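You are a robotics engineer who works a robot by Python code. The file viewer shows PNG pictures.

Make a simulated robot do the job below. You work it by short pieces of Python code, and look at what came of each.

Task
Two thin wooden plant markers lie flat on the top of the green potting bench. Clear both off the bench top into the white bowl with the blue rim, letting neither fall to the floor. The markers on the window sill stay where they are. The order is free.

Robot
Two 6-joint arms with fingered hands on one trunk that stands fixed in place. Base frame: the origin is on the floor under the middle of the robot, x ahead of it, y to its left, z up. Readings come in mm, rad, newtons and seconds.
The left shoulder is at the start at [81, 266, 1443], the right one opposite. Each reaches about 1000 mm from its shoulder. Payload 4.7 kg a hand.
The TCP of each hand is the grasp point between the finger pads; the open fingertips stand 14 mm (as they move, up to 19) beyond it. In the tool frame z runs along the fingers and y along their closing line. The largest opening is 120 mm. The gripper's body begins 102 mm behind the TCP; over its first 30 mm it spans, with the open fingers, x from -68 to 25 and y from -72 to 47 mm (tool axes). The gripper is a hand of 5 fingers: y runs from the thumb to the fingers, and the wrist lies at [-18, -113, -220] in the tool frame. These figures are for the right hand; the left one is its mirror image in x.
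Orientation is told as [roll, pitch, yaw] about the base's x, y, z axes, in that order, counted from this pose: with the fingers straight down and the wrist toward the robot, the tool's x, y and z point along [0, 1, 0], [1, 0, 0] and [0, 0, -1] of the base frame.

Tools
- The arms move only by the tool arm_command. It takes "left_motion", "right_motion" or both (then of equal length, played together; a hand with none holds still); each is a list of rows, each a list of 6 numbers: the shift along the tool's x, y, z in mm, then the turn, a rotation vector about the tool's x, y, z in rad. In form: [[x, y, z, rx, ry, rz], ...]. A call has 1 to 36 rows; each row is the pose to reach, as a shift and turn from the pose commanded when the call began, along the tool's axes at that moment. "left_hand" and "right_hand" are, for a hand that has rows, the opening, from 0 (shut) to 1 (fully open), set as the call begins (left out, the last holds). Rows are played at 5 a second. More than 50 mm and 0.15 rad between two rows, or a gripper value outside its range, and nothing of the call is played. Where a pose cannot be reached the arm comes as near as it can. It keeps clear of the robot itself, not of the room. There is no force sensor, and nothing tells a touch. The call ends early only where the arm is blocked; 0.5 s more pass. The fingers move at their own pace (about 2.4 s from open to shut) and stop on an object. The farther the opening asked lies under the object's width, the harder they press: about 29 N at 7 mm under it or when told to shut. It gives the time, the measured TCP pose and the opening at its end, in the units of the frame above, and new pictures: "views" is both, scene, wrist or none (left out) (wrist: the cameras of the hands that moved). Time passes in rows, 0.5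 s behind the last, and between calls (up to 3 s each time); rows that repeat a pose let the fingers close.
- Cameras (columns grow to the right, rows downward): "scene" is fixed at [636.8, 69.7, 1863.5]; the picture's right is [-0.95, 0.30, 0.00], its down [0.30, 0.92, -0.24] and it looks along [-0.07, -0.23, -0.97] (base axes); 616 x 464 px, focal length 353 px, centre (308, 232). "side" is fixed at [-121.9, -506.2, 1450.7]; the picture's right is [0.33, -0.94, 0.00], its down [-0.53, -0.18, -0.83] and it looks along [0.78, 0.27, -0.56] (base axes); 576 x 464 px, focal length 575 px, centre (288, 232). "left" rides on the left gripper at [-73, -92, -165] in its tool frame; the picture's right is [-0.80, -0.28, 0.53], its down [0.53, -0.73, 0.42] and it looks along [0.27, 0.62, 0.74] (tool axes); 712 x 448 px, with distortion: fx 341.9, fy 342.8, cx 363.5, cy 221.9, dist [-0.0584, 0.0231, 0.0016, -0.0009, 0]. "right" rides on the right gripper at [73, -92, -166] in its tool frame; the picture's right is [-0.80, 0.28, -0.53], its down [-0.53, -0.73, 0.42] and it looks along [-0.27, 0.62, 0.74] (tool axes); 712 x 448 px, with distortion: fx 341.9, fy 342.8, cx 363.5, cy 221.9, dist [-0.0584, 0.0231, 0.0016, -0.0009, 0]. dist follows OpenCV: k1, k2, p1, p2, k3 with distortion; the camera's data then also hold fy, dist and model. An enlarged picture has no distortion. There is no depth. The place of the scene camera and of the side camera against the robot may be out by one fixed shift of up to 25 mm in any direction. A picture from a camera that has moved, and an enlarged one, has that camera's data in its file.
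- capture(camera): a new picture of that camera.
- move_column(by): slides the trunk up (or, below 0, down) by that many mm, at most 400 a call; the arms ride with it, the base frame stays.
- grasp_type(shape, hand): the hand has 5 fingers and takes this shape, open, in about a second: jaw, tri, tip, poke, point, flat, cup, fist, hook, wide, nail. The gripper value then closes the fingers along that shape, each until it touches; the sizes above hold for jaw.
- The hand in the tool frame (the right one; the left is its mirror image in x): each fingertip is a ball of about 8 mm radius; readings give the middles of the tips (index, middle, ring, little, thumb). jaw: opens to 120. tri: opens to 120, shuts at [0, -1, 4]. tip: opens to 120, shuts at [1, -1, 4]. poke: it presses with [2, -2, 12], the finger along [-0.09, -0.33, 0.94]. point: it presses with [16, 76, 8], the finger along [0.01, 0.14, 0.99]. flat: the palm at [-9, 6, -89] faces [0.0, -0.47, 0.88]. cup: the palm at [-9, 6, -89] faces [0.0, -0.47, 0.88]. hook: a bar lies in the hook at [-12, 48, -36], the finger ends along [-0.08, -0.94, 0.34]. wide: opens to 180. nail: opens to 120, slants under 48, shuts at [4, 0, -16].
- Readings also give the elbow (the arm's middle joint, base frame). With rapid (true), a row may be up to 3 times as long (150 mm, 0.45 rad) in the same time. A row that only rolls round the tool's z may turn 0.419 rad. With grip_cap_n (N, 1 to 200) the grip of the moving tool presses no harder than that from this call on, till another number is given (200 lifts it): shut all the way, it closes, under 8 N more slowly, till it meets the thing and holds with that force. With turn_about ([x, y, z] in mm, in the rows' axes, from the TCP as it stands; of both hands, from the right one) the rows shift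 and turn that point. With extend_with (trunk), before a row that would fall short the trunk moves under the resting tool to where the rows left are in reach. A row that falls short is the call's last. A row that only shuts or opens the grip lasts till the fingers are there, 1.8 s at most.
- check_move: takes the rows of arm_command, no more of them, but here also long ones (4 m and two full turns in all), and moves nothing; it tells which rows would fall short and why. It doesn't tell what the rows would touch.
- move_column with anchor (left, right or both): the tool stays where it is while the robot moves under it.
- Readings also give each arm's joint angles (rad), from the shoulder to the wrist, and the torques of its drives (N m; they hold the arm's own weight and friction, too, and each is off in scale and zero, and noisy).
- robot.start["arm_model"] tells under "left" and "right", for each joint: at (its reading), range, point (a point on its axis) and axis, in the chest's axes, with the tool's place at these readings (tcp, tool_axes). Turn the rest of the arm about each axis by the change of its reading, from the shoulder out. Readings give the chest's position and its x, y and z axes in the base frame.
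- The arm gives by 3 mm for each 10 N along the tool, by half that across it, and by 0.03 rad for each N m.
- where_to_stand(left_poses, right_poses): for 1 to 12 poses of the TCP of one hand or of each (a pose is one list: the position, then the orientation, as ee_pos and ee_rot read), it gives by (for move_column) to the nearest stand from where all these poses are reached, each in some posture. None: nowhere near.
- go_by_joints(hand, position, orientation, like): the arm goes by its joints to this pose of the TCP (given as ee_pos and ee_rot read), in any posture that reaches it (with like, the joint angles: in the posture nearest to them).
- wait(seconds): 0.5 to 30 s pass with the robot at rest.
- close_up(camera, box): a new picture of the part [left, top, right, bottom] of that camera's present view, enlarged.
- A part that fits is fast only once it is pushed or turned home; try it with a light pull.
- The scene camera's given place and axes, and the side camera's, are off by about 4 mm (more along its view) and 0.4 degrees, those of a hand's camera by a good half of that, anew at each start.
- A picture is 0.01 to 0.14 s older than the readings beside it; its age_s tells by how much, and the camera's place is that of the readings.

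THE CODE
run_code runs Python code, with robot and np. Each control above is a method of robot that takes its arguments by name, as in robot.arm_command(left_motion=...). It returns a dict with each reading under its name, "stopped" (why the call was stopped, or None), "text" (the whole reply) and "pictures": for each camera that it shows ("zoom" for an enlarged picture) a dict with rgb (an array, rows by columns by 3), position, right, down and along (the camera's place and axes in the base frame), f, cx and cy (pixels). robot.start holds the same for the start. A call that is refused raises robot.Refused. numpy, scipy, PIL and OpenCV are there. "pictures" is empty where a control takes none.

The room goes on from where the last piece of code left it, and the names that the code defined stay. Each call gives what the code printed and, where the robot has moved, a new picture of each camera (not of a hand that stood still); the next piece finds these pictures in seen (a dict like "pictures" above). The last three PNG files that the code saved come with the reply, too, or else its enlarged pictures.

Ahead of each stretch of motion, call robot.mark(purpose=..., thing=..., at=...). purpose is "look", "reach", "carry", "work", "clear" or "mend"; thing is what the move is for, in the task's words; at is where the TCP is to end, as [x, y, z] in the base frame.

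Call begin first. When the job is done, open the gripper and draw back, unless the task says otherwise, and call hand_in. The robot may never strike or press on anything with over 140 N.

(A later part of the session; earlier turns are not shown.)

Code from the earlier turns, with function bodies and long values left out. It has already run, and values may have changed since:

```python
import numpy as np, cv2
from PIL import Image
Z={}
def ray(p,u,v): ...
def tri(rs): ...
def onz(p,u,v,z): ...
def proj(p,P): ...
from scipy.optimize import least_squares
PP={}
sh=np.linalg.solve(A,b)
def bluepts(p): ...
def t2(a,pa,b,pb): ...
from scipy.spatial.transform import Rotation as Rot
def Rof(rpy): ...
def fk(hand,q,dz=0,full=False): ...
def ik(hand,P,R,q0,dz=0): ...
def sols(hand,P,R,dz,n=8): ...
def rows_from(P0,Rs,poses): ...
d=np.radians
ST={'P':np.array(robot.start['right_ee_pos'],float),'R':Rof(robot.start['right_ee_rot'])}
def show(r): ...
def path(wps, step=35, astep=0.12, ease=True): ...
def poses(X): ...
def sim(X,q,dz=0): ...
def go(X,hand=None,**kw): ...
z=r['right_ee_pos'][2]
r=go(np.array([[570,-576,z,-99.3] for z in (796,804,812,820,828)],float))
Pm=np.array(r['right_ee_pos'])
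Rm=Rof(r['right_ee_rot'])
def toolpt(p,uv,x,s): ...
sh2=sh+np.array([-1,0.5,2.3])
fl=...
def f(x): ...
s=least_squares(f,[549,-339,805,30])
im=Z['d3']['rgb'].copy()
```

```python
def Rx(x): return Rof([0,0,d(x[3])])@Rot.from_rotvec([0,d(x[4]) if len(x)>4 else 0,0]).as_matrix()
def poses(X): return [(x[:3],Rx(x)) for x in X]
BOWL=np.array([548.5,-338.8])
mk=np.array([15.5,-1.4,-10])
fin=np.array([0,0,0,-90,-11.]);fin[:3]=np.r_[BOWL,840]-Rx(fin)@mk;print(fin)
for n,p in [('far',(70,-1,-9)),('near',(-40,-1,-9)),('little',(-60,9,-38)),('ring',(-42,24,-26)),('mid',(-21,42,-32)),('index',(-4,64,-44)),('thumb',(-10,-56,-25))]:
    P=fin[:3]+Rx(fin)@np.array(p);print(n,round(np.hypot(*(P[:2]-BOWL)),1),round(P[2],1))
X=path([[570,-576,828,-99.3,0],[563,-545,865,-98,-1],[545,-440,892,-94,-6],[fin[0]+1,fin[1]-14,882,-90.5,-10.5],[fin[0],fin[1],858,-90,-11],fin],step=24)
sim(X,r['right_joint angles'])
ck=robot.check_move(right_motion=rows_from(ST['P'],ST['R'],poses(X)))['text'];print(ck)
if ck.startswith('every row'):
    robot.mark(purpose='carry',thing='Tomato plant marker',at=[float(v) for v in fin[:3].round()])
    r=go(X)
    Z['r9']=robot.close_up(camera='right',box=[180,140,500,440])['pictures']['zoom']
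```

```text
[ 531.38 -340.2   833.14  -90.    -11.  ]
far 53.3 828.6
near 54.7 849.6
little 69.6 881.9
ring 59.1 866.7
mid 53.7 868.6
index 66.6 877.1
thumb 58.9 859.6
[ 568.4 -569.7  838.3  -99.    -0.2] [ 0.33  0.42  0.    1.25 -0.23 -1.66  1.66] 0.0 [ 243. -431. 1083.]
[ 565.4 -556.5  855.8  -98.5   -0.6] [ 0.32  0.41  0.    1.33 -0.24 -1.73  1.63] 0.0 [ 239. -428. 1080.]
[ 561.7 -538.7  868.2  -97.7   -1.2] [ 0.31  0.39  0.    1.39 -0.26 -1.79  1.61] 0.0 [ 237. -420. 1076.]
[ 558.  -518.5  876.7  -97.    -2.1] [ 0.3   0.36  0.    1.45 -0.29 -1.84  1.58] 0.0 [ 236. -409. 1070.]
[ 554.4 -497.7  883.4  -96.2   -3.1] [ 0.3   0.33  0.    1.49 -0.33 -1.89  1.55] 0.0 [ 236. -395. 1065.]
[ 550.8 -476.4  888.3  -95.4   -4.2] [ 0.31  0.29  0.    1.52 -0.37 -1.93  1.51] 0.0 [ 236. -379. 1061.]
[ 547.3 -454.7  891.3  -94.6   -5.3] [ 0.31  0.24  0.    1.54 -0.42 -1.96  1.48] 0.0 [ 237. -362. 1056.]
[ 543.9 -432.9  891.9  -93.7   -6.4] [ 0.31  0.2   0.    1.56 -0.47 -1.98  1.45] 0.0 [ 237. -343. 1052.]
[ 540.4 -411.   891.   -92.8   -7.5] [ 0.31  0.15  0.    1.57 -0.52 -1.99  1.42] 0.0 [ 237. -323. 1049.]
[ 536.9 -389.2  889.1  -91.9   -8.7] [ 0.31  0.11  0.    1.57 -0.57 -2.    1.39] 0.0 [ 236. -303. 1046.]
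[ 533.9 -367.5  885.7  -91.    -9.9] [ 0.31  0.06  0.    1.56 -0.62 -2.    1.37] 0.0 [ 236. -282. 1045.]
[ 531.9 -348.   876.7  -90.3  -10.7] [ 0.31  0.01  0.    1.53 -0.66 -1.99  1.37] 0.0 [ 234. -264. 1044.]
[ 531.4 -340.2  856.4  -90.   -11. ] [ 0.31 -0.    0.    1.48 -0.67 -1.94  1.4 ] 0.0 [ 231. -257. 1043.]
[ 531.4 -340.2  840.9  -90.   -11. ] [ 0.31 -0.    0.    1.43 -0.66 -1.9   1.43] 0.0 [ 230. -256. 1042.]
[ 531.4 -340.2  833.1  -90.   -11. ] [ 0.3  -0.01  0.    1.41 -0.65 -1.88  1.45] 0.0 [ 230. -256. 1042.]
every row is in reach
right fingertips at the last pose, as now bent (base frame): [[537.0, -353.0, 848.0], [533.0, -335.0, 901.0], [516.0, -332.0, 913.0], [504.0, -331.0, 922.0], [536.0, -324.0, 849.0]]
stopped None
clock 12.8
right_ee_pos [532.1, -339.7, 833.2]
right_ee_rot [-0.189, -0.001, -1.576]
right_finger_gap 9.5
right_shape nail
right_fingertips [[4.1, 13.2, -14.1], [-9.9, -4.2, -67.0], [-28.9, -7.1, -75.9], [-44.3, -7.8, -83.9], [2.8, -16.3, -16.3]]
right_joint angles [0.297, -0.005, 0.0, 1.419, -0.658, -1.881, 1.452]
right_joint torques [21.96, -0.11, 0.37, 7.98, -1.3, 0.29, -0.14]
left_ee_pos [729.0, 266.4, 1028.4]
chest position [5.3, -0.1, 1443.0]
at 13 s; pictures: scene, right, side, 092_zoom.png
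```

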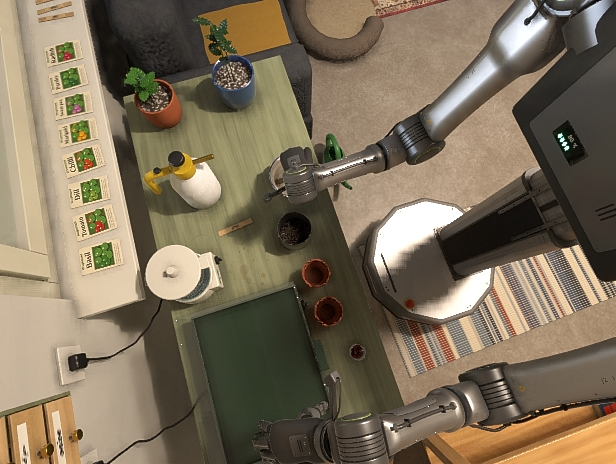

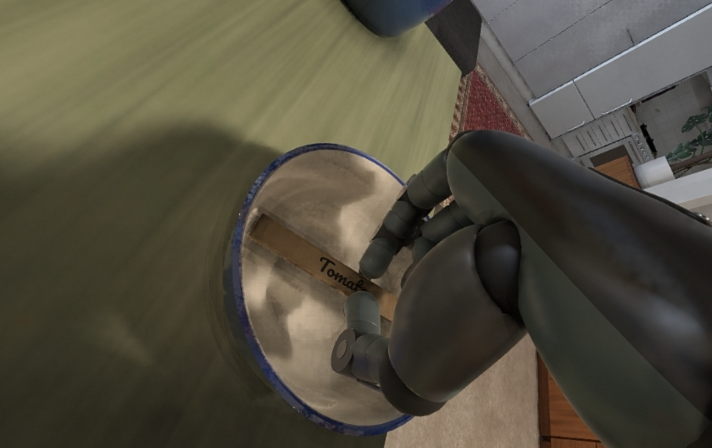

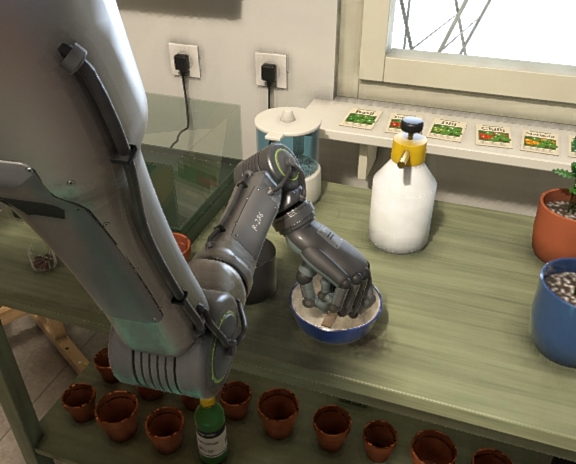

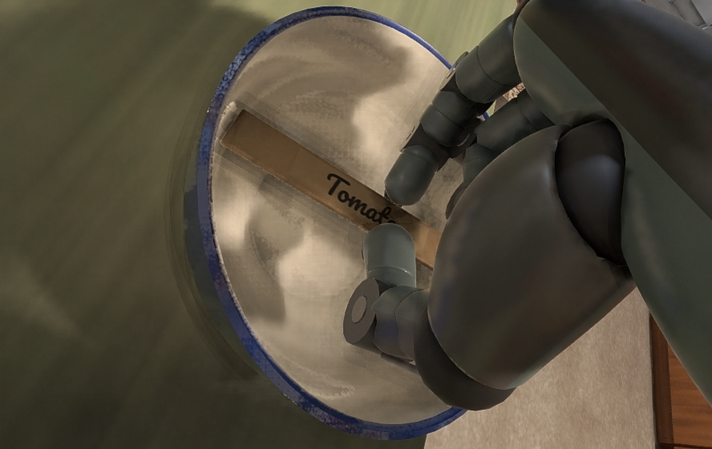

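```python
robot.mark(purpose='clear',thing='Tomato plant marker',at=[float(v) for v in fin[:3].round()])
r=go(np.array([fin]),hand=26/120)
Z['r10']=robot.close_up(camera='right',box=[180,140,500,440])['pictures']['zoom']
Z['s9']=robot.close_up(camera='scene',box=[170,235,240,305])['pictures']['zoom']
Z['d13']=robot.close_up(camera='side',box=[245,95,330,165])['pictures']['zoom']
```

```text
stopped None
clock 14.9
right_ee_pos [532.5, -339.5, 833.2]
right_ee_rot [-0.188, -0.001, -1.576]
right_finger_gap 26.3
right_shape nail
right_fingertips [[3.1, 22.5, -13.8], [-10.1, -4.7, -55.6], [-28.7, -9.4, -66.1], [-43.8, -9.7, -74.2], [3.3, -23.2, -15.8]]
right_joint angles [0.297, -0.005, 0.0, 1.421, -0.656, -1.88, 1.452]
right_joint torques [21.21, 0.58, 0.06, 8.04, -1.21, -0.02, -0.18]
left_ee_pos [729.2, 266.5, 1028.2]
chest position [5.6, -0.1, 1443.0]
at 15 s; pictures: scene, right, side, 095_zoom.png, 096_zoom.png, 097_zoom.png
```

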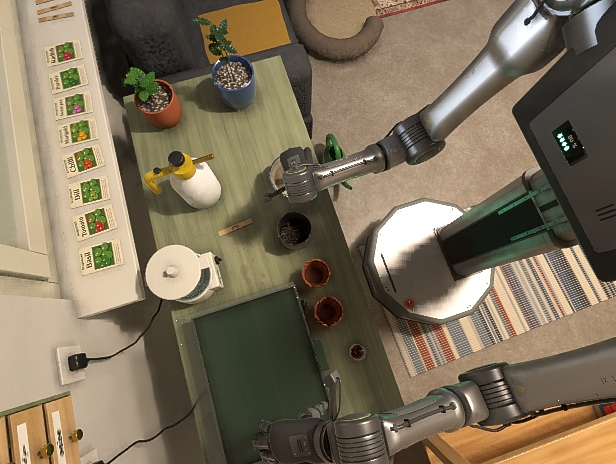

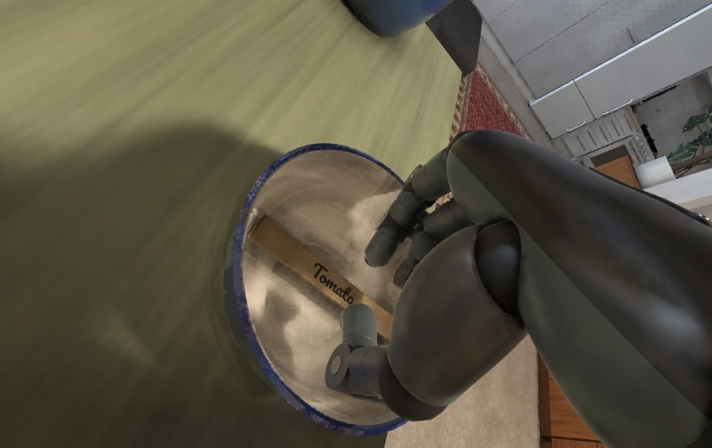

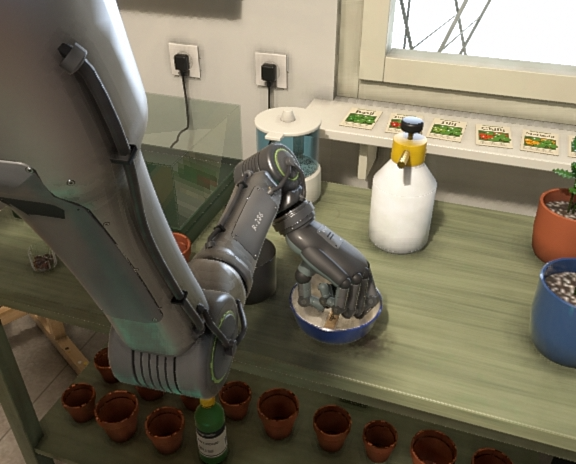

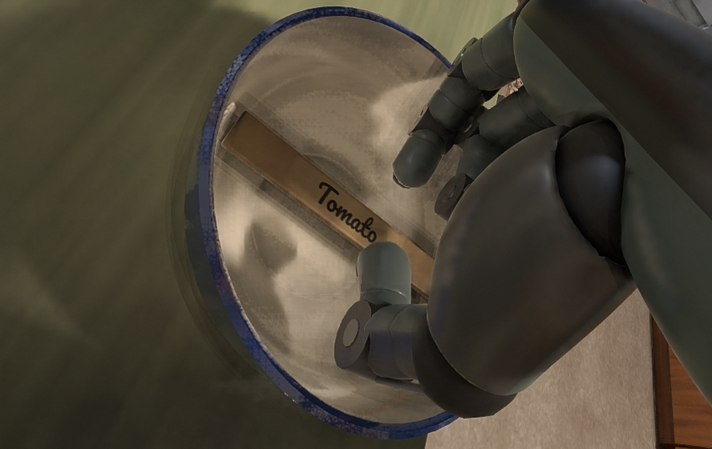

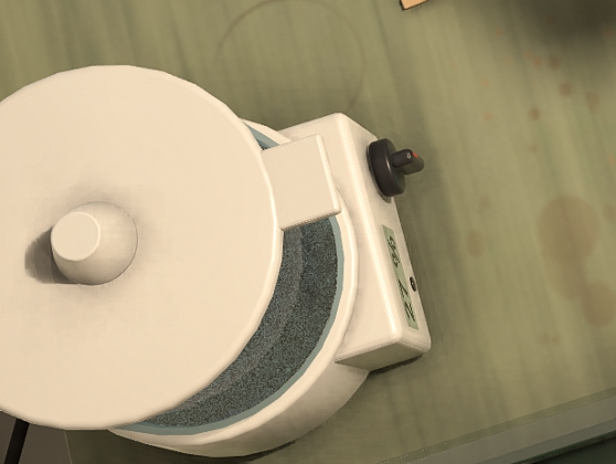

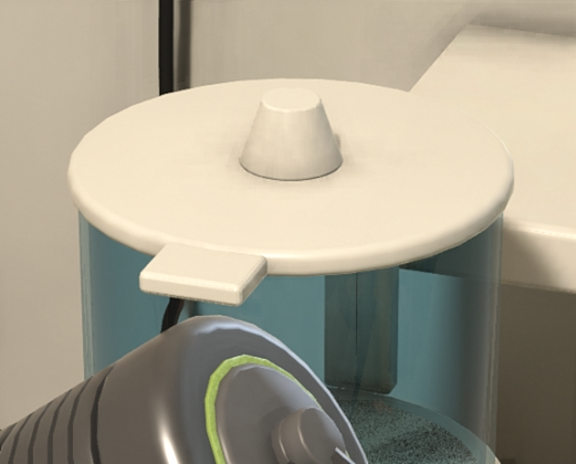

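```python
print(t2('s9',(319,135),'d13',(241,288)),t2('s9',(338,211),'d13',(141,274)))
Q=PP['B']+sh2;cB=Q.mean(0);aB=Q[0]+Q[1]-Q[2]-Q[3];aB[2]=0;aB/=np.linalg.norm(aB);print(cB,aB)
g=cB-aB*(28+3.2);print('TCP',g)
Rg=Rof([0,0,d(-83.6)]);cam=np.array([73,-92,-166.]);al=np.array([-.27,.62,.74]);ri=np.array([-.8,.28,-.53]);dn=np.array([-.53,-.73,.42])
C=np.array([np.r_[g[:2],792]+Rg@(cam-al*a+ri*b+dn*c) for a in(0,26) for b in(-13,13) for c in(-13,13)]);print(C.min(0),C.max(0))
X=path([fin,[534,-339,866,-89.5,-8],[570,-322,888,-88,-3],[660,-279,890,-85,0],[g[0],g[1],885,-83.6,0]],step=35)
q=sim(X,r['right_joint angles'])
print(robot.check_move(right_motion=rows_from(ST['P'],ST['R'],poses(X)))['text'])
sim(np.array([[g[0],g[1],z,-83.6,0] for z in (830,788)]),q,-55)
```

```text
(array([ 833.62, -145.49,  977.39]), [1.2, 1.2]) (array([ 833.67, -114.64,  977.27]), [1.0, 1.0])
[ 765.54 -248.91  802.76] [0.99 0.11 0.  ]
TCP [ 734.54 -252.39  802.76]
[ 778.99 -166.27  945.65] [ 819.84 -122.59  989.59]
[ 532.1 -339.9  851.9  -89.8   -9.6] [ 0.3  -0.01  0.    1.48 -0.67 -1.91  1.42] 0.0 [ 226. -255. 1041.]
[ 546.5 -333.1  879.6  -88.9   -5.4] [ 0.3  -0.02  0.    1.57 -0.69 -1.91  1.39] 0.0 [ 227. -249. 1041.]
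[ 576.  -319.1  888.3  -87.8   -2.6] [ 0.34 -0.04  0.    1.53 -0.7  -1.87  1.42] 0.0 [ 244. -241. 1048.]
[ 606.6 -303.9  889.4  -86.6   -1.1] [ 0.4  -0.05  0.    1.44 -0.69 -1.83  1.46] 0.0 [ 266. -233. 1059.]
[ 637.3 -289.   889.9  -85.6   -0.2] [ 0.47 -0.05  0.    1.34 -0.68 -1.79  1.5 ] 0.0 [ 290. -227. 1072.]
[ 668.7 -275.5  889.9  -84.8    0. ] [ 0.55 -0.05  0.    1.21 -0.66 -1.75  1.54] 0.0 [ 319. -223. 1090.]
[ 700.6 -263.6  888.2  -84.1    0. ] [ 0.64 -0.04  0.    1.04 -0.63 -1.7   1.6 ] 0.0 [ 350. -218. 1114.]
[ 723.2 -256.   886.2  -83.8    0. ] [ 0.72 -0.04  0.    0.9  -0.6  -1.65  1.65] 0.0 [ 374. -215. 1135.]
[ 734.5 -252.4  885.   -83.6    0. ] [ 0.76 -0.03  0.    0.82 -0.59 -1.61  1.68] 0.0 [ 387. -212. 1148.]
every row is in reach
right fingertips at the last pose, as now bent (base frame): [[739.0, -274.0, 899.0], [723.0, -248.0, 941.0], [704.0, -246.0, 951.0], [690.0, -247.0, 959.0], [734.0, -229.0, 901.0]]
[ 734.5 -252.4  830.   -83.6    0. ] [ 0.76 -0.03  0.    0.82 -0.59 -1.61  1.68] 0.0 [ 387. -212. 1093.]
[ 734.5 -252.4  788.   -83.6    0. ] [ 0.8  -0.03  0.    0.61 -0.58 -1.48  1.78] 0.0 [ 398. -209. 1105.]
at 15 s; pictures: scene, side
```

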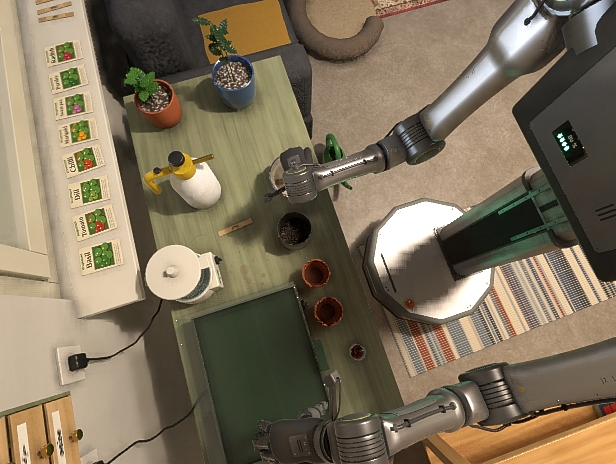

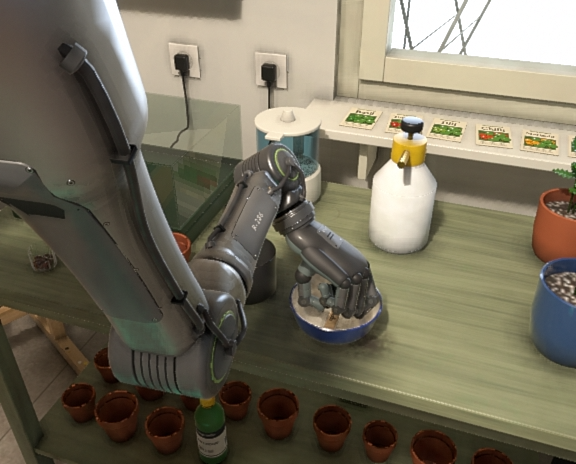

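```python
robot.mark(purpose='reach',thing='Basil plant marker',at=[734.5,-252.4,791])
r=go(X)
Z['r11']=robot.close_up(camera='right',box=[200,220,440,430])['pictures']['zoom']
Z['s10']=robot.close_up(camera='scene',box=[170,190,290,300])['pictures']['zoom']
```

```text
stopped None
clock 17.3
right_ee_pos [734.8, -251.8, 884.9]
right_ee_rot [-0.001, -0.007, -1.463]
right_finger_gap 26.3
right_shape nail
right_fingertips [[3.1, 22.5, -13.8], [-10.1, -4.7, -55.6], [-28.7, -9.4, -66.1], [-43.8, -9.7, -74.2], [3.3, -23.2, -15.8]]
right_joint angles [0.745, -0.037, 0.0, 0.848, -0.602, -1.623, 1.677]
right_joint torques [33.79, 1.09, 0.05, 8.8, -1.41, 0.04, -0.25]
left_ee_pos [729.2, 266.7, 1028.2]
chest position [6.6, 1.2, 1444.0]
at 17 s; pictures: scene, right, side, 102_zoom.png, 103_zoom.png
```

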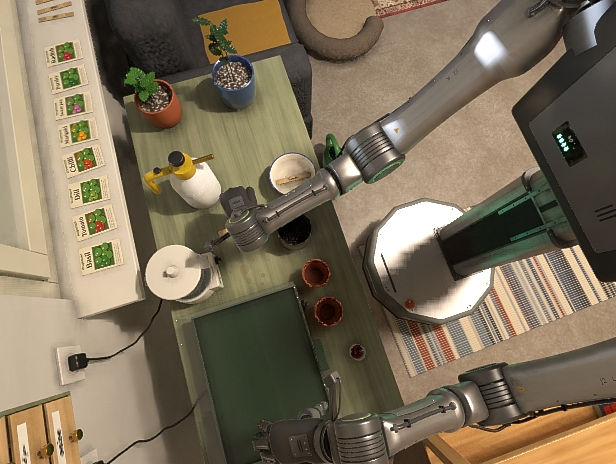

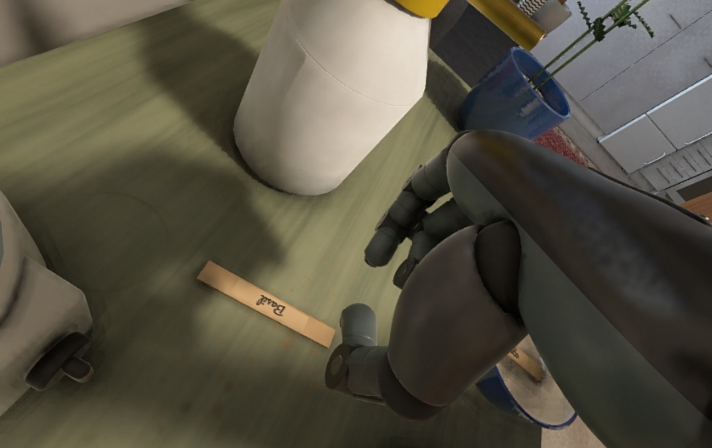

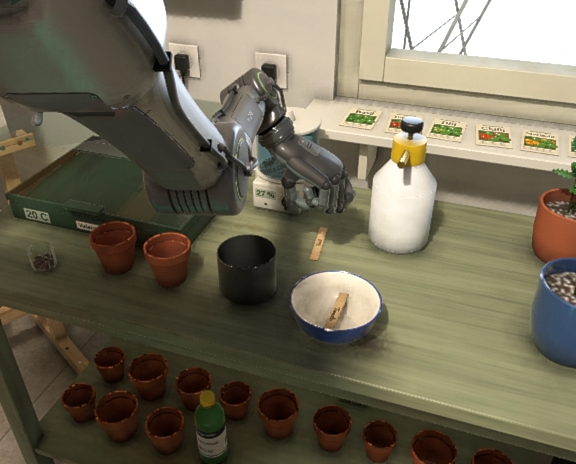

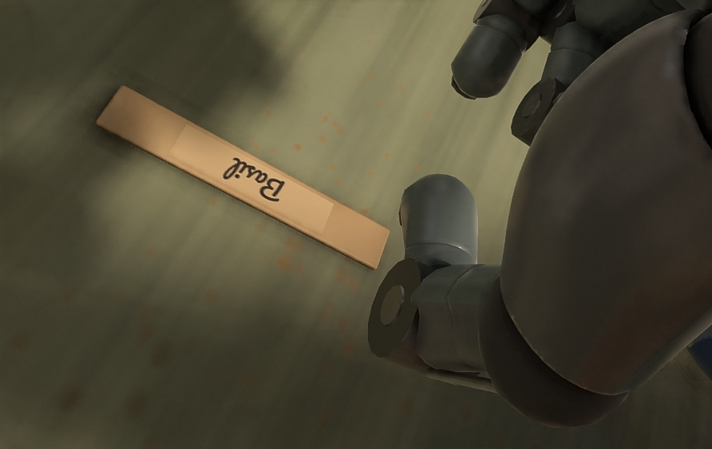

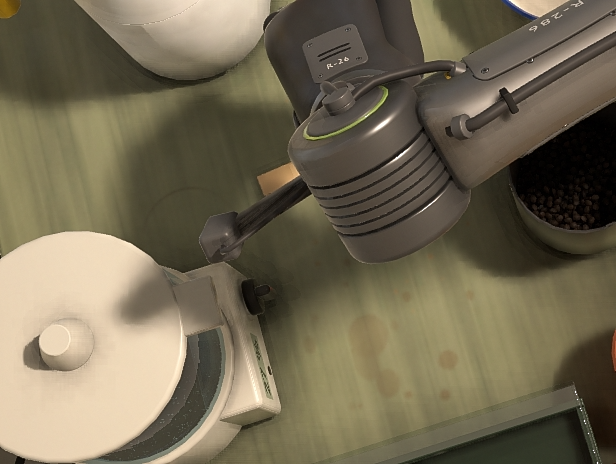

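```python
for uv in [(199,238),(207,262),(211,216)]:
    print([onz(Z['s10'],*uv,z-sh2[2])+sh2 for z in (1050,1070)])
QB=np.array([onz(Z['r11'],*uv,803) for uv in [(124,85),(96,122),(375,267),(390,231)]]);print(QB,QB.mean(0),np.linalg.norm(QB[0]+QB[1]-QB[2]-QB[3])/2)
mx=max((onz(Z['s10'],*uv,1060-sh2[2])+sh2)[0] for uv in [(199,238),(207,262)])
print(mx)
if mx<825:
    c0=r['chest position'][2]
    r=robot.move_column(by=-55,anchor='left');show(r);print(r['text'])
    Z['r12']=robot.close_up(camera='right',box=[200,190,440,400])['pictures']['zoom']
    Z['s11']=robot.close_up(camera='scene',box=[170,190,290,300])['pictures']['zoom']
```

```text
[array([ 816.78, -148.35, 1050.  ]), array([ 812.3 , -142.65, 1070.  ])]
[array([ 815.78, -133.78, 1050.  ]), array([ 811.32, -128.44, 1070.  ])]
[array([ 807.41, -158.51, 1050.  ]), array([ 803.16, -152.57, 1070.  ])]
[[ 818.21 -252.12  803.  ]
 [ 817.08 -236.76  803.  ]
 [ 708.56 -248.83  803.  ]
 [ 709.29 -263.47  803.  ]] [ 763.28 -250.29  803.  ] 109.349132861096
814.5392724294629
stopped None
clock 18.7
right_ee_pos [735.4, -249.6, 831.0]
right_ee_rot [0.001, -0.007, -1.461]
right_finger_gap 26.3
right_shape nail
right_fingertips [[3.1, 22.5, -13.8], [-10.1, -4.7, -55.6], [-28.7, -9.4, -66.1], [-43.8, -9.7, -74.2], [3.3, -23.2, -15.8]]
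right_joint angles [0.745, -0.037, 0.0, 0.843, -0.602, -1.62, 1.681]
right_joint torques [35.08, 0.62, 0.27, 8.47, -1.45, 0.01, -0.2]
left_ee_pos [729.4, 266.6, 1028.7]
chest position [8.4, -0.1, 1390.2]
clock: 18.7
left_ee_pos: [729.4, 266.6, 1028.7]
left_ee_rot: [0.001, 0.0, 0.0]
left_finger_gap: 119.4
left_shape: jaw
left_fingertips: [[-6.8, 68.2, 3.8], [12.9, 67.7, 4.9], [33.3, 69.2, -0.5], [51.4, 67.1, -22.1], [0.2, -69.0, 3.7]]
left_joint angles: [0.588, 0.239, 0.0, 1.719, 0.178, -1.635, 0.192]
left_joint torques: [25.72, 8.05, -4.42, 7.29, -0.14, 1.52, 0.3]
left_elbow: [344.4, 341.6, 1059.5]
right_ee_pos: [735.4, -249.6, 831.0]
right_ee_rot: [0.001, -0.007, -1.461]
right_finger_gap: 26.3
right_shape: nail
right_fingertips: [[3.1, 22.5, -13.8], [-10.1, -4.7, -55.6], [-28.7, -9.4, -66.1], [-43.8, -9.7, -74.2], [3.3, -23.2, -15.8]]
right_joint angles: [0.745, -0.037, 0.0, 0.843, -0.602, -1.62, 1.681]
right_joint torques: [35.08, 0.62, 0.27, 8.47, -1.45, 0.01, -0.2]
right_elbow: [383.5, -209.2, 1089.0]
trunk travel left (down, up): [-862.0, 78.0]
chest position: [8.4, -0.1, 1390.2]
chest axes: [[1.0, 0.0, -0.005], [0.0, 1.0, -0.0006], [0.005, 0.0006, 1.0]]
at 19 s; pictures: scene, right, side, 106_zoom.png, 107_zoom.png
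```

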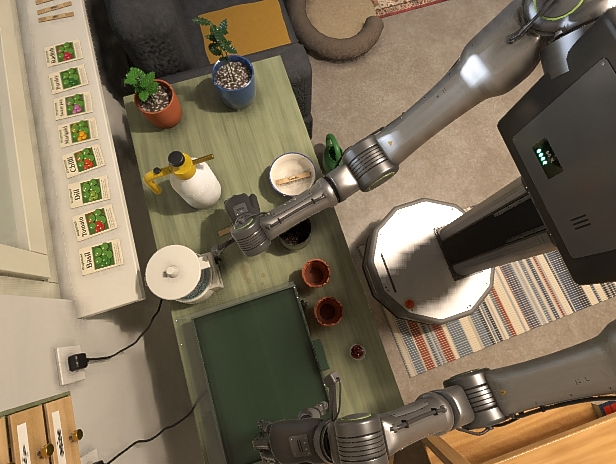

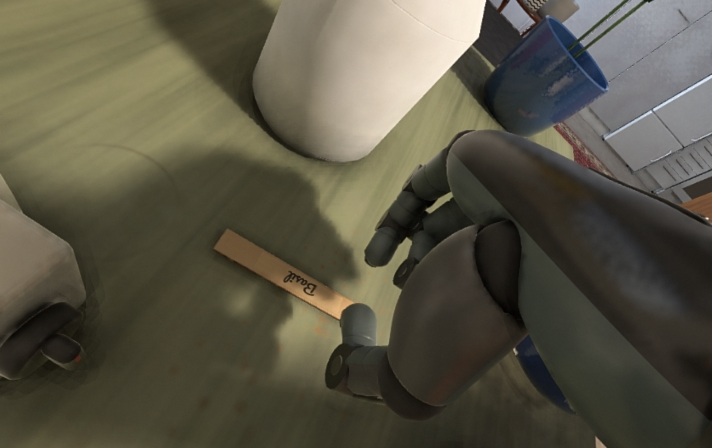

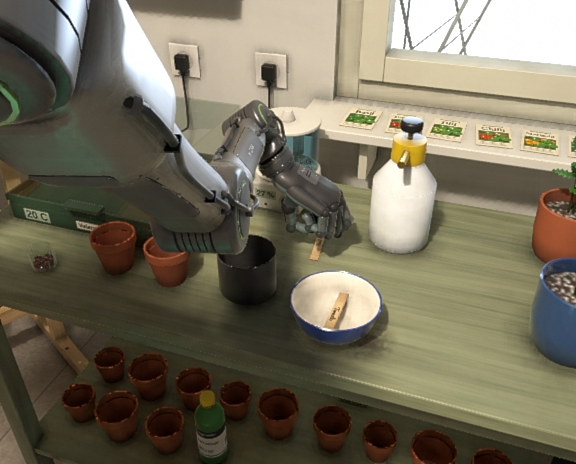

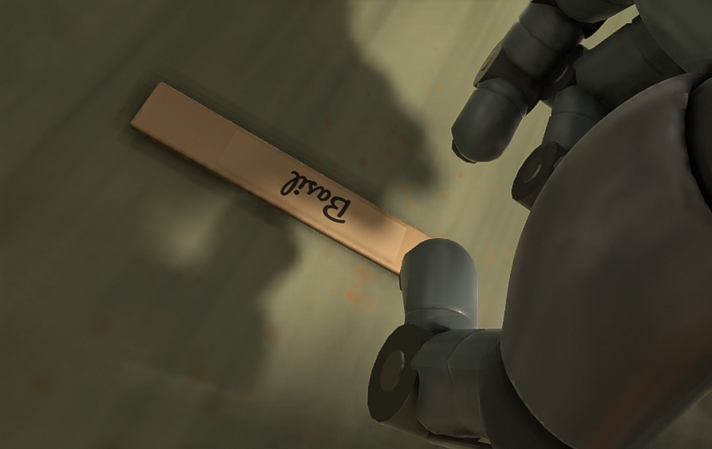

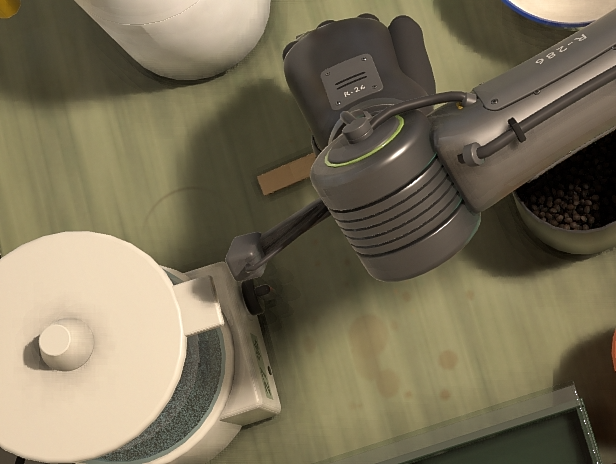

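```python
Pm=np.array(r['right_ee_pos']);Rm=Rof(r['right_ee_rot'])
tips=np.array(r['right_fingertips'])@Rm.T+Pm;mid=(tips[0]+tips[4])/2;print(tips[[0,4]],mid)
a=onz(Z['r12'],161,82,803);b=onz(Z['r12'],429,236,803);c=onz(Z['r12'],131,123,803);e=onz(Z['r12'],399,272,803)
f=lambda p,q:p[1]+(q[1]-p[1])*(mid[0]-p[0])/(q[0]-p[0])
print(a,b,c,e,f(a,b),f(c,e),(f(a,b)+f(c,e))/2,np.degrees(np.arctan2(*(a+c-b-e)[[1,0]])))
print(robot.check_move(right_motion=[[0,0,0,0,0,0]])['text'])
print(robot.check_move(right_motion=[[0,0,44,0,0,0]])['text'])
print(np.array(r['right_fingertips'])@Rg.T+[g[0],g[1],830])
```

```text
[[ 740.92 -271.53  844.96]
 [ 736.11 -226.07  846.64]] [ 738.52 -248.8   845.8 ]
[ 818.25 -250.51  803.  ] [ 725.89 -261.02  803.  ] [ 816.79 -235.6   803.  ] [ 729.74 -245.14  803.  ] -259.58224891342 -244.17875170612493 -251.88050030977246 6.372826063131576
every row is in reach
right fingertips at the last pose, as now bent (base frame): [[740.0, -273.0, 844.0], [724.0, -248.0, 886.0], [705.0, -246.0, 896.0], [691.0, -246.0, 904.0], [735.0, -228.0, 846.0]]
every row is in reach
right fingertips at the last pose, as now bent (base frame): [[740.0, -273.0, 800.0], [724.0, -248.0, 842.0], [705.0, -246.0, 852.0], [691.0, -246.0, 860.0], [735.0, -228.0, 802.0]]
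[[ 740.12 -274.41  843.8 ]
 [ 723.97 -248.85  885.6 ]
 [ 704.97 -246.25  896.1 ]
 [ 689.93 -247.64  904.2 ]
 [ 735.23 -228.97  845.8 ]]
at 19 s; pictures: scene, side
```

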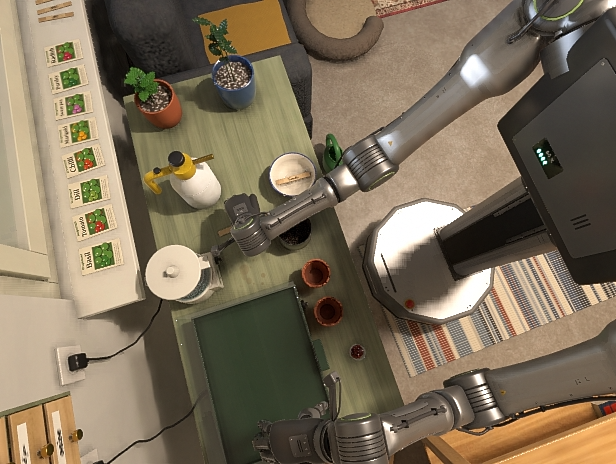

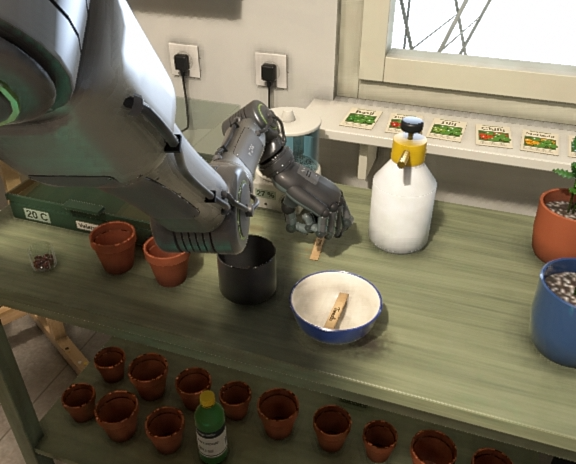

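```python
ST['P']=np.array([734.5,-251.3,830.]);ST['R']=Rof([0,0,d(-83.6)])
robot.mark(purpose='reach',thing='Basil plant marker',at=[736,-254,792])
r=go(np.array([[735.3,-253,820,-83.6],[736,-254.2,808,-83.6],[736,-254.2,799,-83.6],[736,-254.2,794,-83.6],[736,-254.2,791,-83.6],[736,-254.2,789.5,-83.6]]))
Z['r13']=robot.close_up(camera='right',box=[280,200,440,360])['pictures']['zoom']
Z['d14']=robot.close_up(camera='side',box=[280,205,365,275])['pictures']['zoom']
```

```text
stopped None
clock 20.5
right_ee_pos [737.7, -254.1, 793.1]
right_ee_rot [0.004, -0.009, -1.463]
right_finger_gap 26.7
right_shape nail
right_fingertips [[2.4, 21.0, -16.1], [-10.1, -4.7, -55.6], [-28.7, -9.4, -66.1], [-43.8, -9.7, -74.2], [2.2, -22.3, -17.5]]
right_joint angles [0.787, -0.03, 0.0, 0.641, -0.592, -1.485, 1.777]
right_joint torques [32.01, 0.45, -0.05, 6.07, -0.35, 0.81, -0.19]
left_ee_pos [726.9, 266.8, 1028.1]
chest position [4.5, 2.0, 1391.6]
at 21 s; pictures: scene, right, side, 113_zoom.png, 114_zoom.png
```

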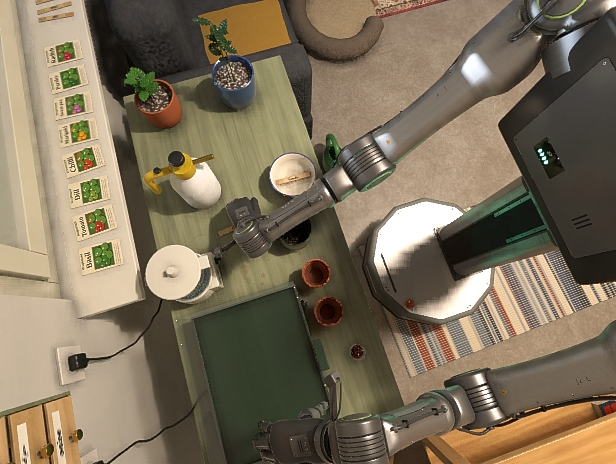

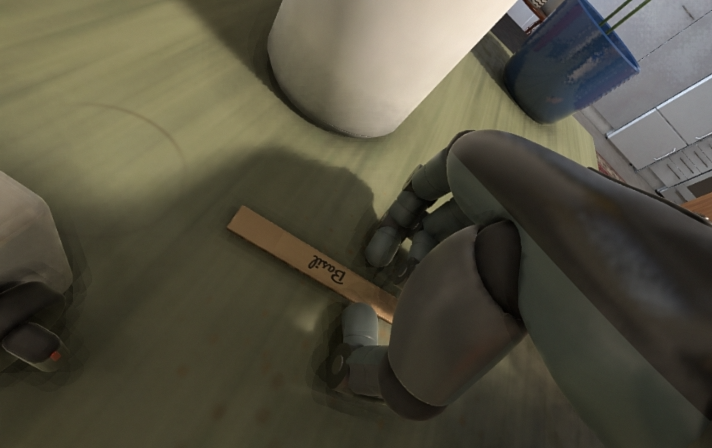

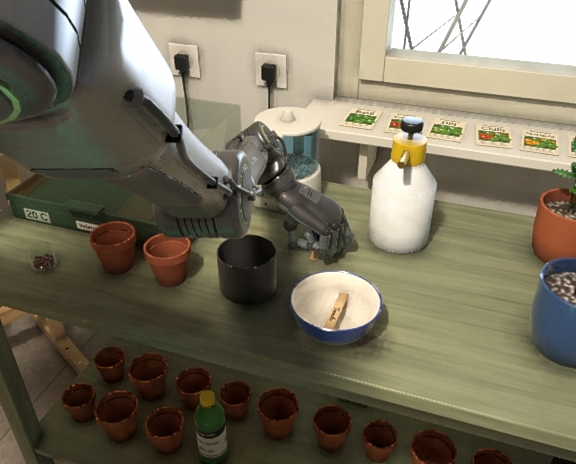

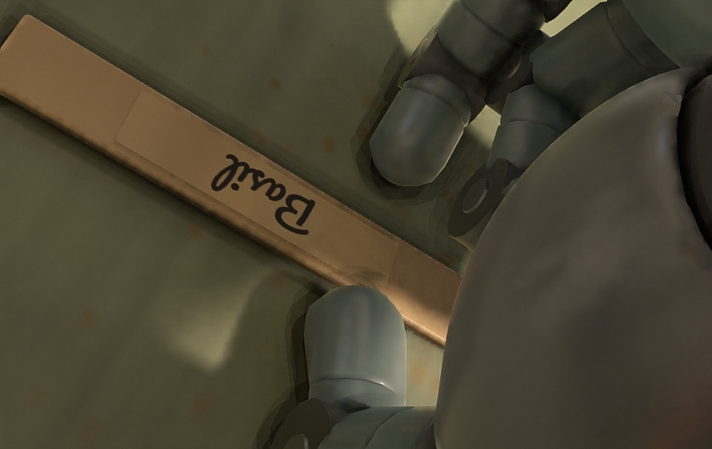

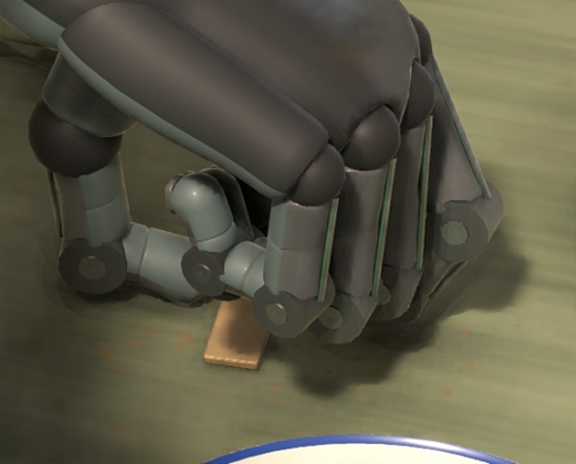

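```python
r=go(np.array([[736,-254.2,789.5,-83.6]]),hand=0.0,grip_cap_n=5)
if 10<r['right_finger_gap']<18:
    robot.mark(purpose='carry',thing='Basil plant marker',at=[736,-254,829])
    r=go(np.array([[736,-254.2,z,-83.6] for z in (797,805,813,821,829)]))
Z['r14']=robot.close_up(camera='right',box=[210,180,450,390])['pictures']['zoom']
Z['d15']=robot.close_up(camera='side',box=[280,195,365,265])['pictures']['zoom']
Z['s12']=robot.close_up(camera='scene',box=[255,140,335,205])['pictures']['zoom']
```

```text
stopped None
clock 21.4
right_ee_pos [737.8, -254.7, 792.4]
right_ee_rot [0.004, -0.009, -1.463]
right_finger_gap 15.7
right_shape nail
right_fingertips [[4.7, 13.2, -14.8], [-10.1, -4.7, -55.6], [-28.7, -9.4, -66.1], [-43.8, -9.7, -74.2], [2.9, -16.6, -15.7]]
right_joint angles [0.787, -0.03, 0.0, 0.641, -0.592, -1.485, 1.777]
right_joint torques [30.13, -0.25, 0.02, 5.62, -0.19, -0.11, -0.36]
left_ee_pos [727.1, 266.9, 1028.3]
chest position [4.8, 2.0, 1391.5]
stopped None
clock 23.0
right_ee_pos [736.0, -254.6, 828.7]
right_ee_rot [0.001, -0.005, -1.461]
right_finger_gap 9.7
right_shape nail
right_fingertips [[3.1, 11.7, -14.7], [-10.3, -4.1, -67.7], [-30.2, -6.6, -75.9], [-42.9, -8.4, -82.4], [2.9, -16.5, -16.9]]
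right_joint angles [0.749, -0.033, 0.0, 0.826, -0.597, -1.607, 1.686]
right_joint torques [34.32, 1.1, 0.25, 8.91, -1.57, -0.14, -0.26]
left_ee_pos [729.1, 267.4, 1027.6]
chest position [7.8, -0.1, 1391.0]
at 23 s; pictures: scene, right, side, 118_zoom.png, 119_zoom.png, 120_zoom.png
```

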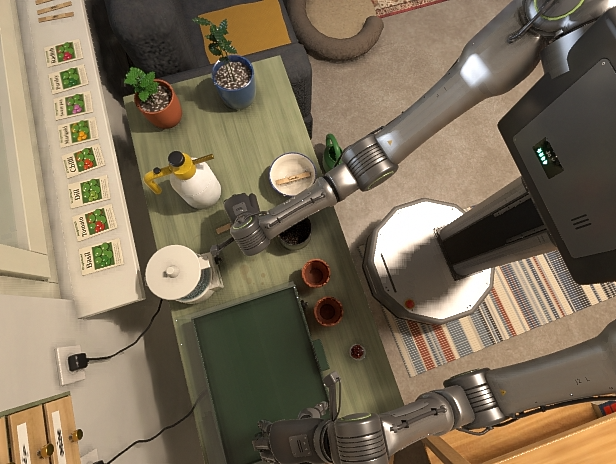

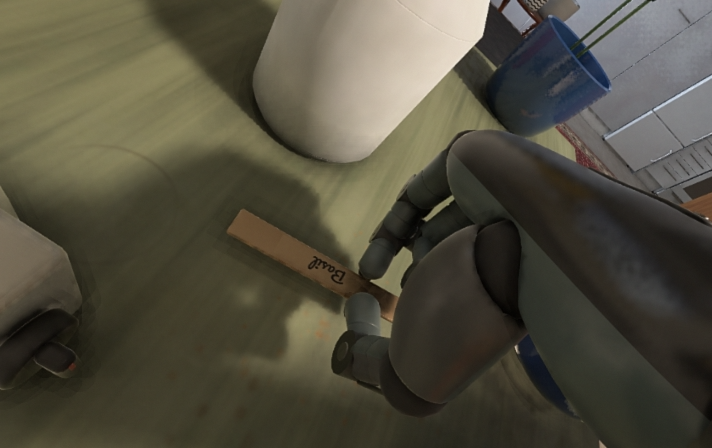

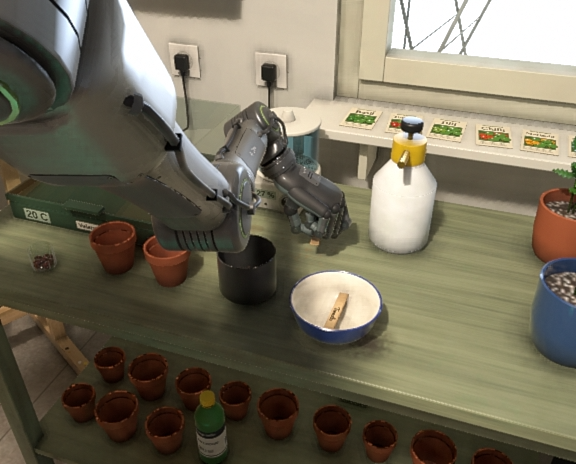

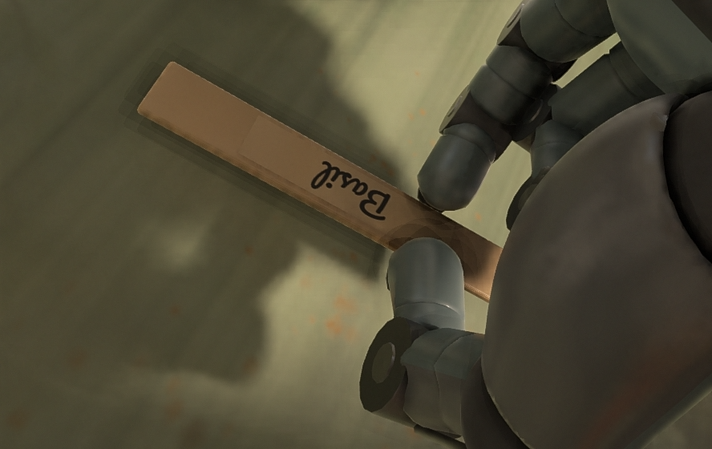

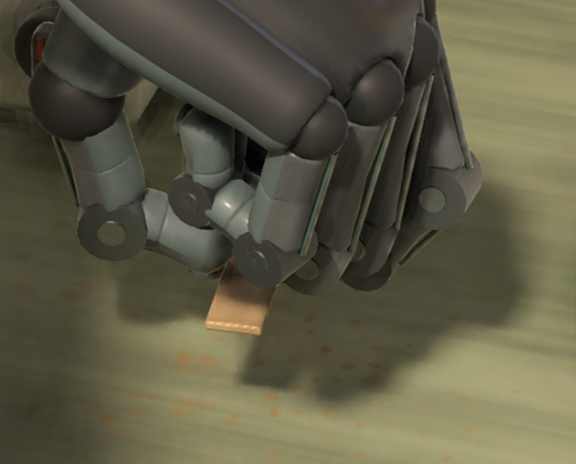

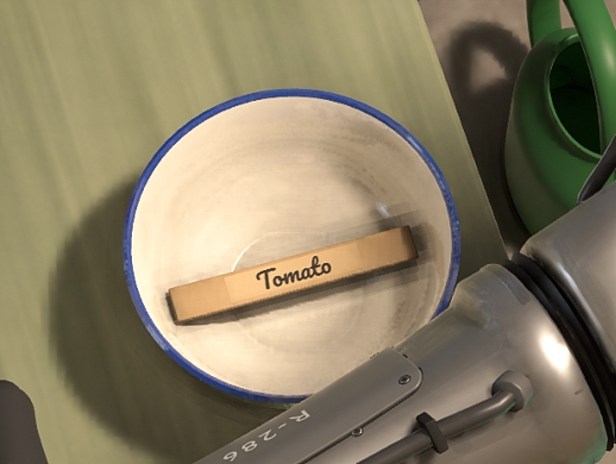

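```python
Pm=np.array(r['right_ee_pos']);Rm=Rof(r['right_ee_rot'])
for uv in [(172,61),(138,109)]:
    o,dd=ray(Z['r14'],*uv);o=Rm.T@(o-Pm);dd=Rm.T@dd;print('far corner',o+dd*(-10-o[2])/dd[2])
print('near end',toolpt(Z['d15'],(234,327),-30,sh2))
mk=np.array([25.,-2,-9.5])
fin=np.array([0,0,0,-58,-11.]);fin[:3]=np.r_[BOWL,844]-Rx(fin)@mk;print(fin)
for n,p in [('far',(80,-2,-8)),('near',(-30,-2,-8)),('little',(-60,9,-38)),('ring',(-42,24,-26)),('mid',(-21,42,-32)),('midlow',(-15,33,-22)),('index',(-4,64,-44)),('thumb',(-10,-56,-25)),('thumblow',(-5,-46,-15))]:
    P=fin[:3]+Rx(fin)@np.array(p);print(n,round(np.hypot(*(P[:2]-BOWL)),1),round(P[2],1))
X=path([[736,-254.2,829,-83.6,0],[712,-270,862,-80,0],[630,-322,884,-68,-4],[fin[0]+16,fin[1]+2,880,-59,-9.5],[fin[0],fin[1],858,-58,-11],fin],step=24)
q=sim(X,r['right_joint angles'],-55)
for x in X:
    ends=[x[:3]+Rx(x)@np.array(p) for p in [(80,-2,-8),(-30,-2,-8),(-42,24,-26),(-10,-50,-16)]]
    print([(int(np.hypot(*(P[:2]-BOWL))),int(P[2])) for P in ends],'pot',int(np.hypot(*(ends[3][:2]-[596,-170]))))
print(robot.check_move(right_motion=rows_from(ST['P'],ST['R'],poses(X)))['text'])
```

```text
far corner [ 81.49   2.95 -10.  ]
far corner [ 81.55 -12.3  -10.  ]
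near end [-30.    -1.28 -12.61]
[ 527.21 -354.46  839.44  -58.    -11.  ]
far 53.7 832.0
near 54.3 853.0
little 78.8 888.2
ring 67.8 873.0
mid 60.0 874.9
midlow 50.8 863.9
index 69.5 883.4
thumb 62.5 865.9
thumblow 52.4 855.1
[ 730.5 -257.9  839.5  -82.8    0. ] [ 0.73 -0.03  0.    0.9  -0.59 -1.65  1.63] 0.0 [ 379. -217. 1084.]
[ 718.5 -265.8  856.8  -81.     0. ] [ 0.68 -0.03  0.    1.06 -0.61 -1.7   1.53] 0.0 [ 362. -222. 1068.]
[ 701.9 -276.8  867.2  -78.5   -0.1] [ 0.61 -0.02  0.    1.2  -0.62 -1.73  1.43] 0.0 [ 342. -229. 1051.]
[ 684.4 -289.   874.3  -75.8   -0.8] [ 0.56 -0.01  0.    1.32 -0.63 -1.76  1.33] 0.0 [ 324. -237. 1038.]
[ 666.2 -301.3  879.6  -73.    -1.9] [ 0.51 -0.    0.    1.42 -0.62 -1.77  1.24] 0.0 [ 307. -245. 1026.]
[ 647.2 -313.   882.9  -70.3   -3. ] [ 0.46  0.01  0.    1.5  -0.62 -1.79  1.15] 0.0 [ 291. -252. 1016.]
[ 627.2 -323.3  884.   -67.7   -4.2] [ 0.41  0.01  0.    1.58 -0.62 -1.8   1.07] 0.0 [ 273. -258. 1006.]
[ 606.5 -332.2  883.8  -65.2   -5.3] [ 0.36  0.02  0.    1.66 -0.62 -1.8   1.  ] 0.0 [ 254. -262.  997.]
[ 585.4 -340.3  883.2  -62.9   -6.6] [ 0.32  0.02  0.    1.73 -0.62 -1.8   0.93] 0.0 [ 235. -266.  989.]
[ 564.1 -347.4  882.   -60.8   -8. ] [ 0.27  0.02  0.    1.79 -0.63 -1.81  0.86] 0.0 [ 216. -268.  982.]
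[ 542.3 -352.6  879.8  -58.9   -9.6] [ 0.22  0.01  0.    1.84 -0.64 -1.81  0.8 ] 0.0 [ 198. -267.  976.]
[ 528.2 -354.4  863.   -58.1  -10.9] [ 0.18 -0.    0.    1.84 -0.66 -1.77  0.79] 0.0 [ 181. -262.  972.]
[ 527.2 -354.5  847.3  -58.   -11. ] [ 0.17 -0.01  0.    1.81 -0.65 -1.73  0.81] 0.0 [ 175. -261.  970.]
[ 527.2 -354.5  839.4  -58.   -11. ] [ 0.17 -0.01  0.    1.79 -0.65 -1.71  0.82] 0.0 [ 173. -261.  970.]
[(277, 847), (171, 847), (152, 865), (210, 855)] pot 124
[(263, 864), (156, 864), (138, 882), (194, 872)] pot 115
[(244, 875), (136, 875), (120, 893), (172, 883)] pot 104
[(224, 881), (115, 882), (102, 900), (149, 890)] pot 98
[(203, 884), (93, 888), (85, 906), (125, 895)] pot 98
[(182, 886), (72, 892), (69, 911), (101, 899)] pot 102
[(159, 886), (51, 894), (55, 912), (77, 900)] pot 110
[(136, 884), (30, 894), (45, 913), (56, 900)] pot 121
[(113, 881), (16, 894), (42, 913), (39, 900)] pot 135
[(90, 878), (23, 894), (48, 913), (34, 899)] pot 151
[(68, 874), (41, 892), (59, 912), (45, 897)] pot 167
[(54, 855), (53, 876), (67, 896), (57, 880)] pot 176
[(53, 839), (54, 860), (67, 880), (58, 864)] pot 177
[(53, 832), (54, 853), (67, 872), (58, 857)] pot 177
every row is in reach
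right fingertips at the last pose, as now bent (base frame): [[539.0, -361.0, 854.0], [527.0, -349.0, 908.0], [511.0, -356.0, 920.0], [500.0, -361.0, 929.0], [523.0, -337.0, 855.0]]
at 23 s; pictures: scene, side
```

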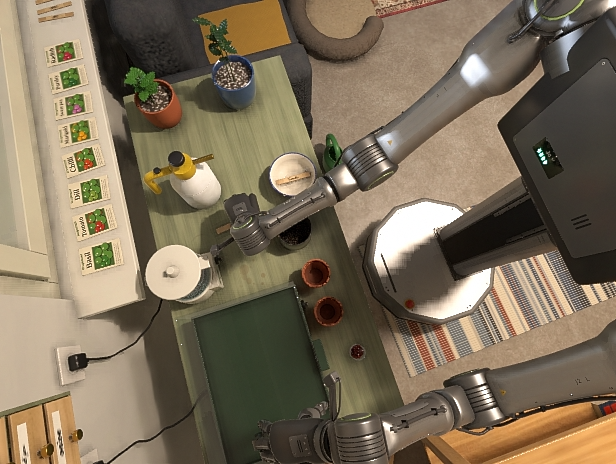

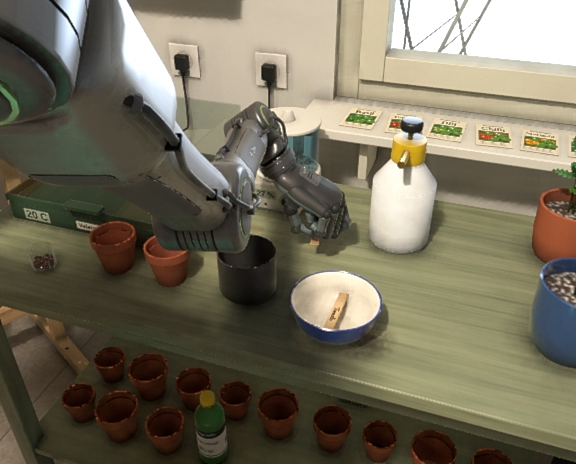

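```python
mk=np.array([26.3,-3,-9.5])
fin=np.array([0,0,0,-58,-11.]);fin[:3]=np.r_[BOWL,844]-Rx(fin)@mk;print(fin)
X=path([[736,-254.2,829,-83.6,0],[712,-270,862,-80,0],[630,-322,886,-68,-4],[fin[0]+12,fin[1]+1.5,882,-59,-9.5],[fin[0],fin[1],860,-58,-11],fin],step=24)
robot.mark(purpose='carry',thing='Basil plant marker',at=[float(v) for v in fin[:3].round()])
r=go(X)
Z['r15']=robot.close_up(camera='right',box=[180,140,500,440])['pictures']['zoom']
Z['d16']=robot.close_up(camera='side',box=[275,255,395,355])['pictures']['zoom']
```

```text
[ 526.66 -355.99  839.69  -58.    -11.  ]
stopped None
clock 26.2
right_ee_pos [526.4, -356.4, 838.3]
right_ee_rot [-0.194, 0.002, -1.015]
right_finger_gap 9.6
right_shape nail
right_fingertips [[3.1, 11.7, -14.7], [-10.3, -4.1, -67.7], [-30.2, -6.6, -75.9], [-42.9, -8.4, -82.4], [1.9, -17.5, -15.6]]
right_joint angles [0.154, -0.007, 0.0, 1.791, -0.651, -1.702, 0.829]
right_joint torques [17.58, -0.79, 0.43, 8.31, -1.24, 1.08, -0.14]
left_ee_pos [729.1, 267.0, 1027.7]
chest position [4.6, 0.9, 1390.0]
at 26 s; pictures: scene, right, side, 125_zoom.png, 126_zoom.png
```

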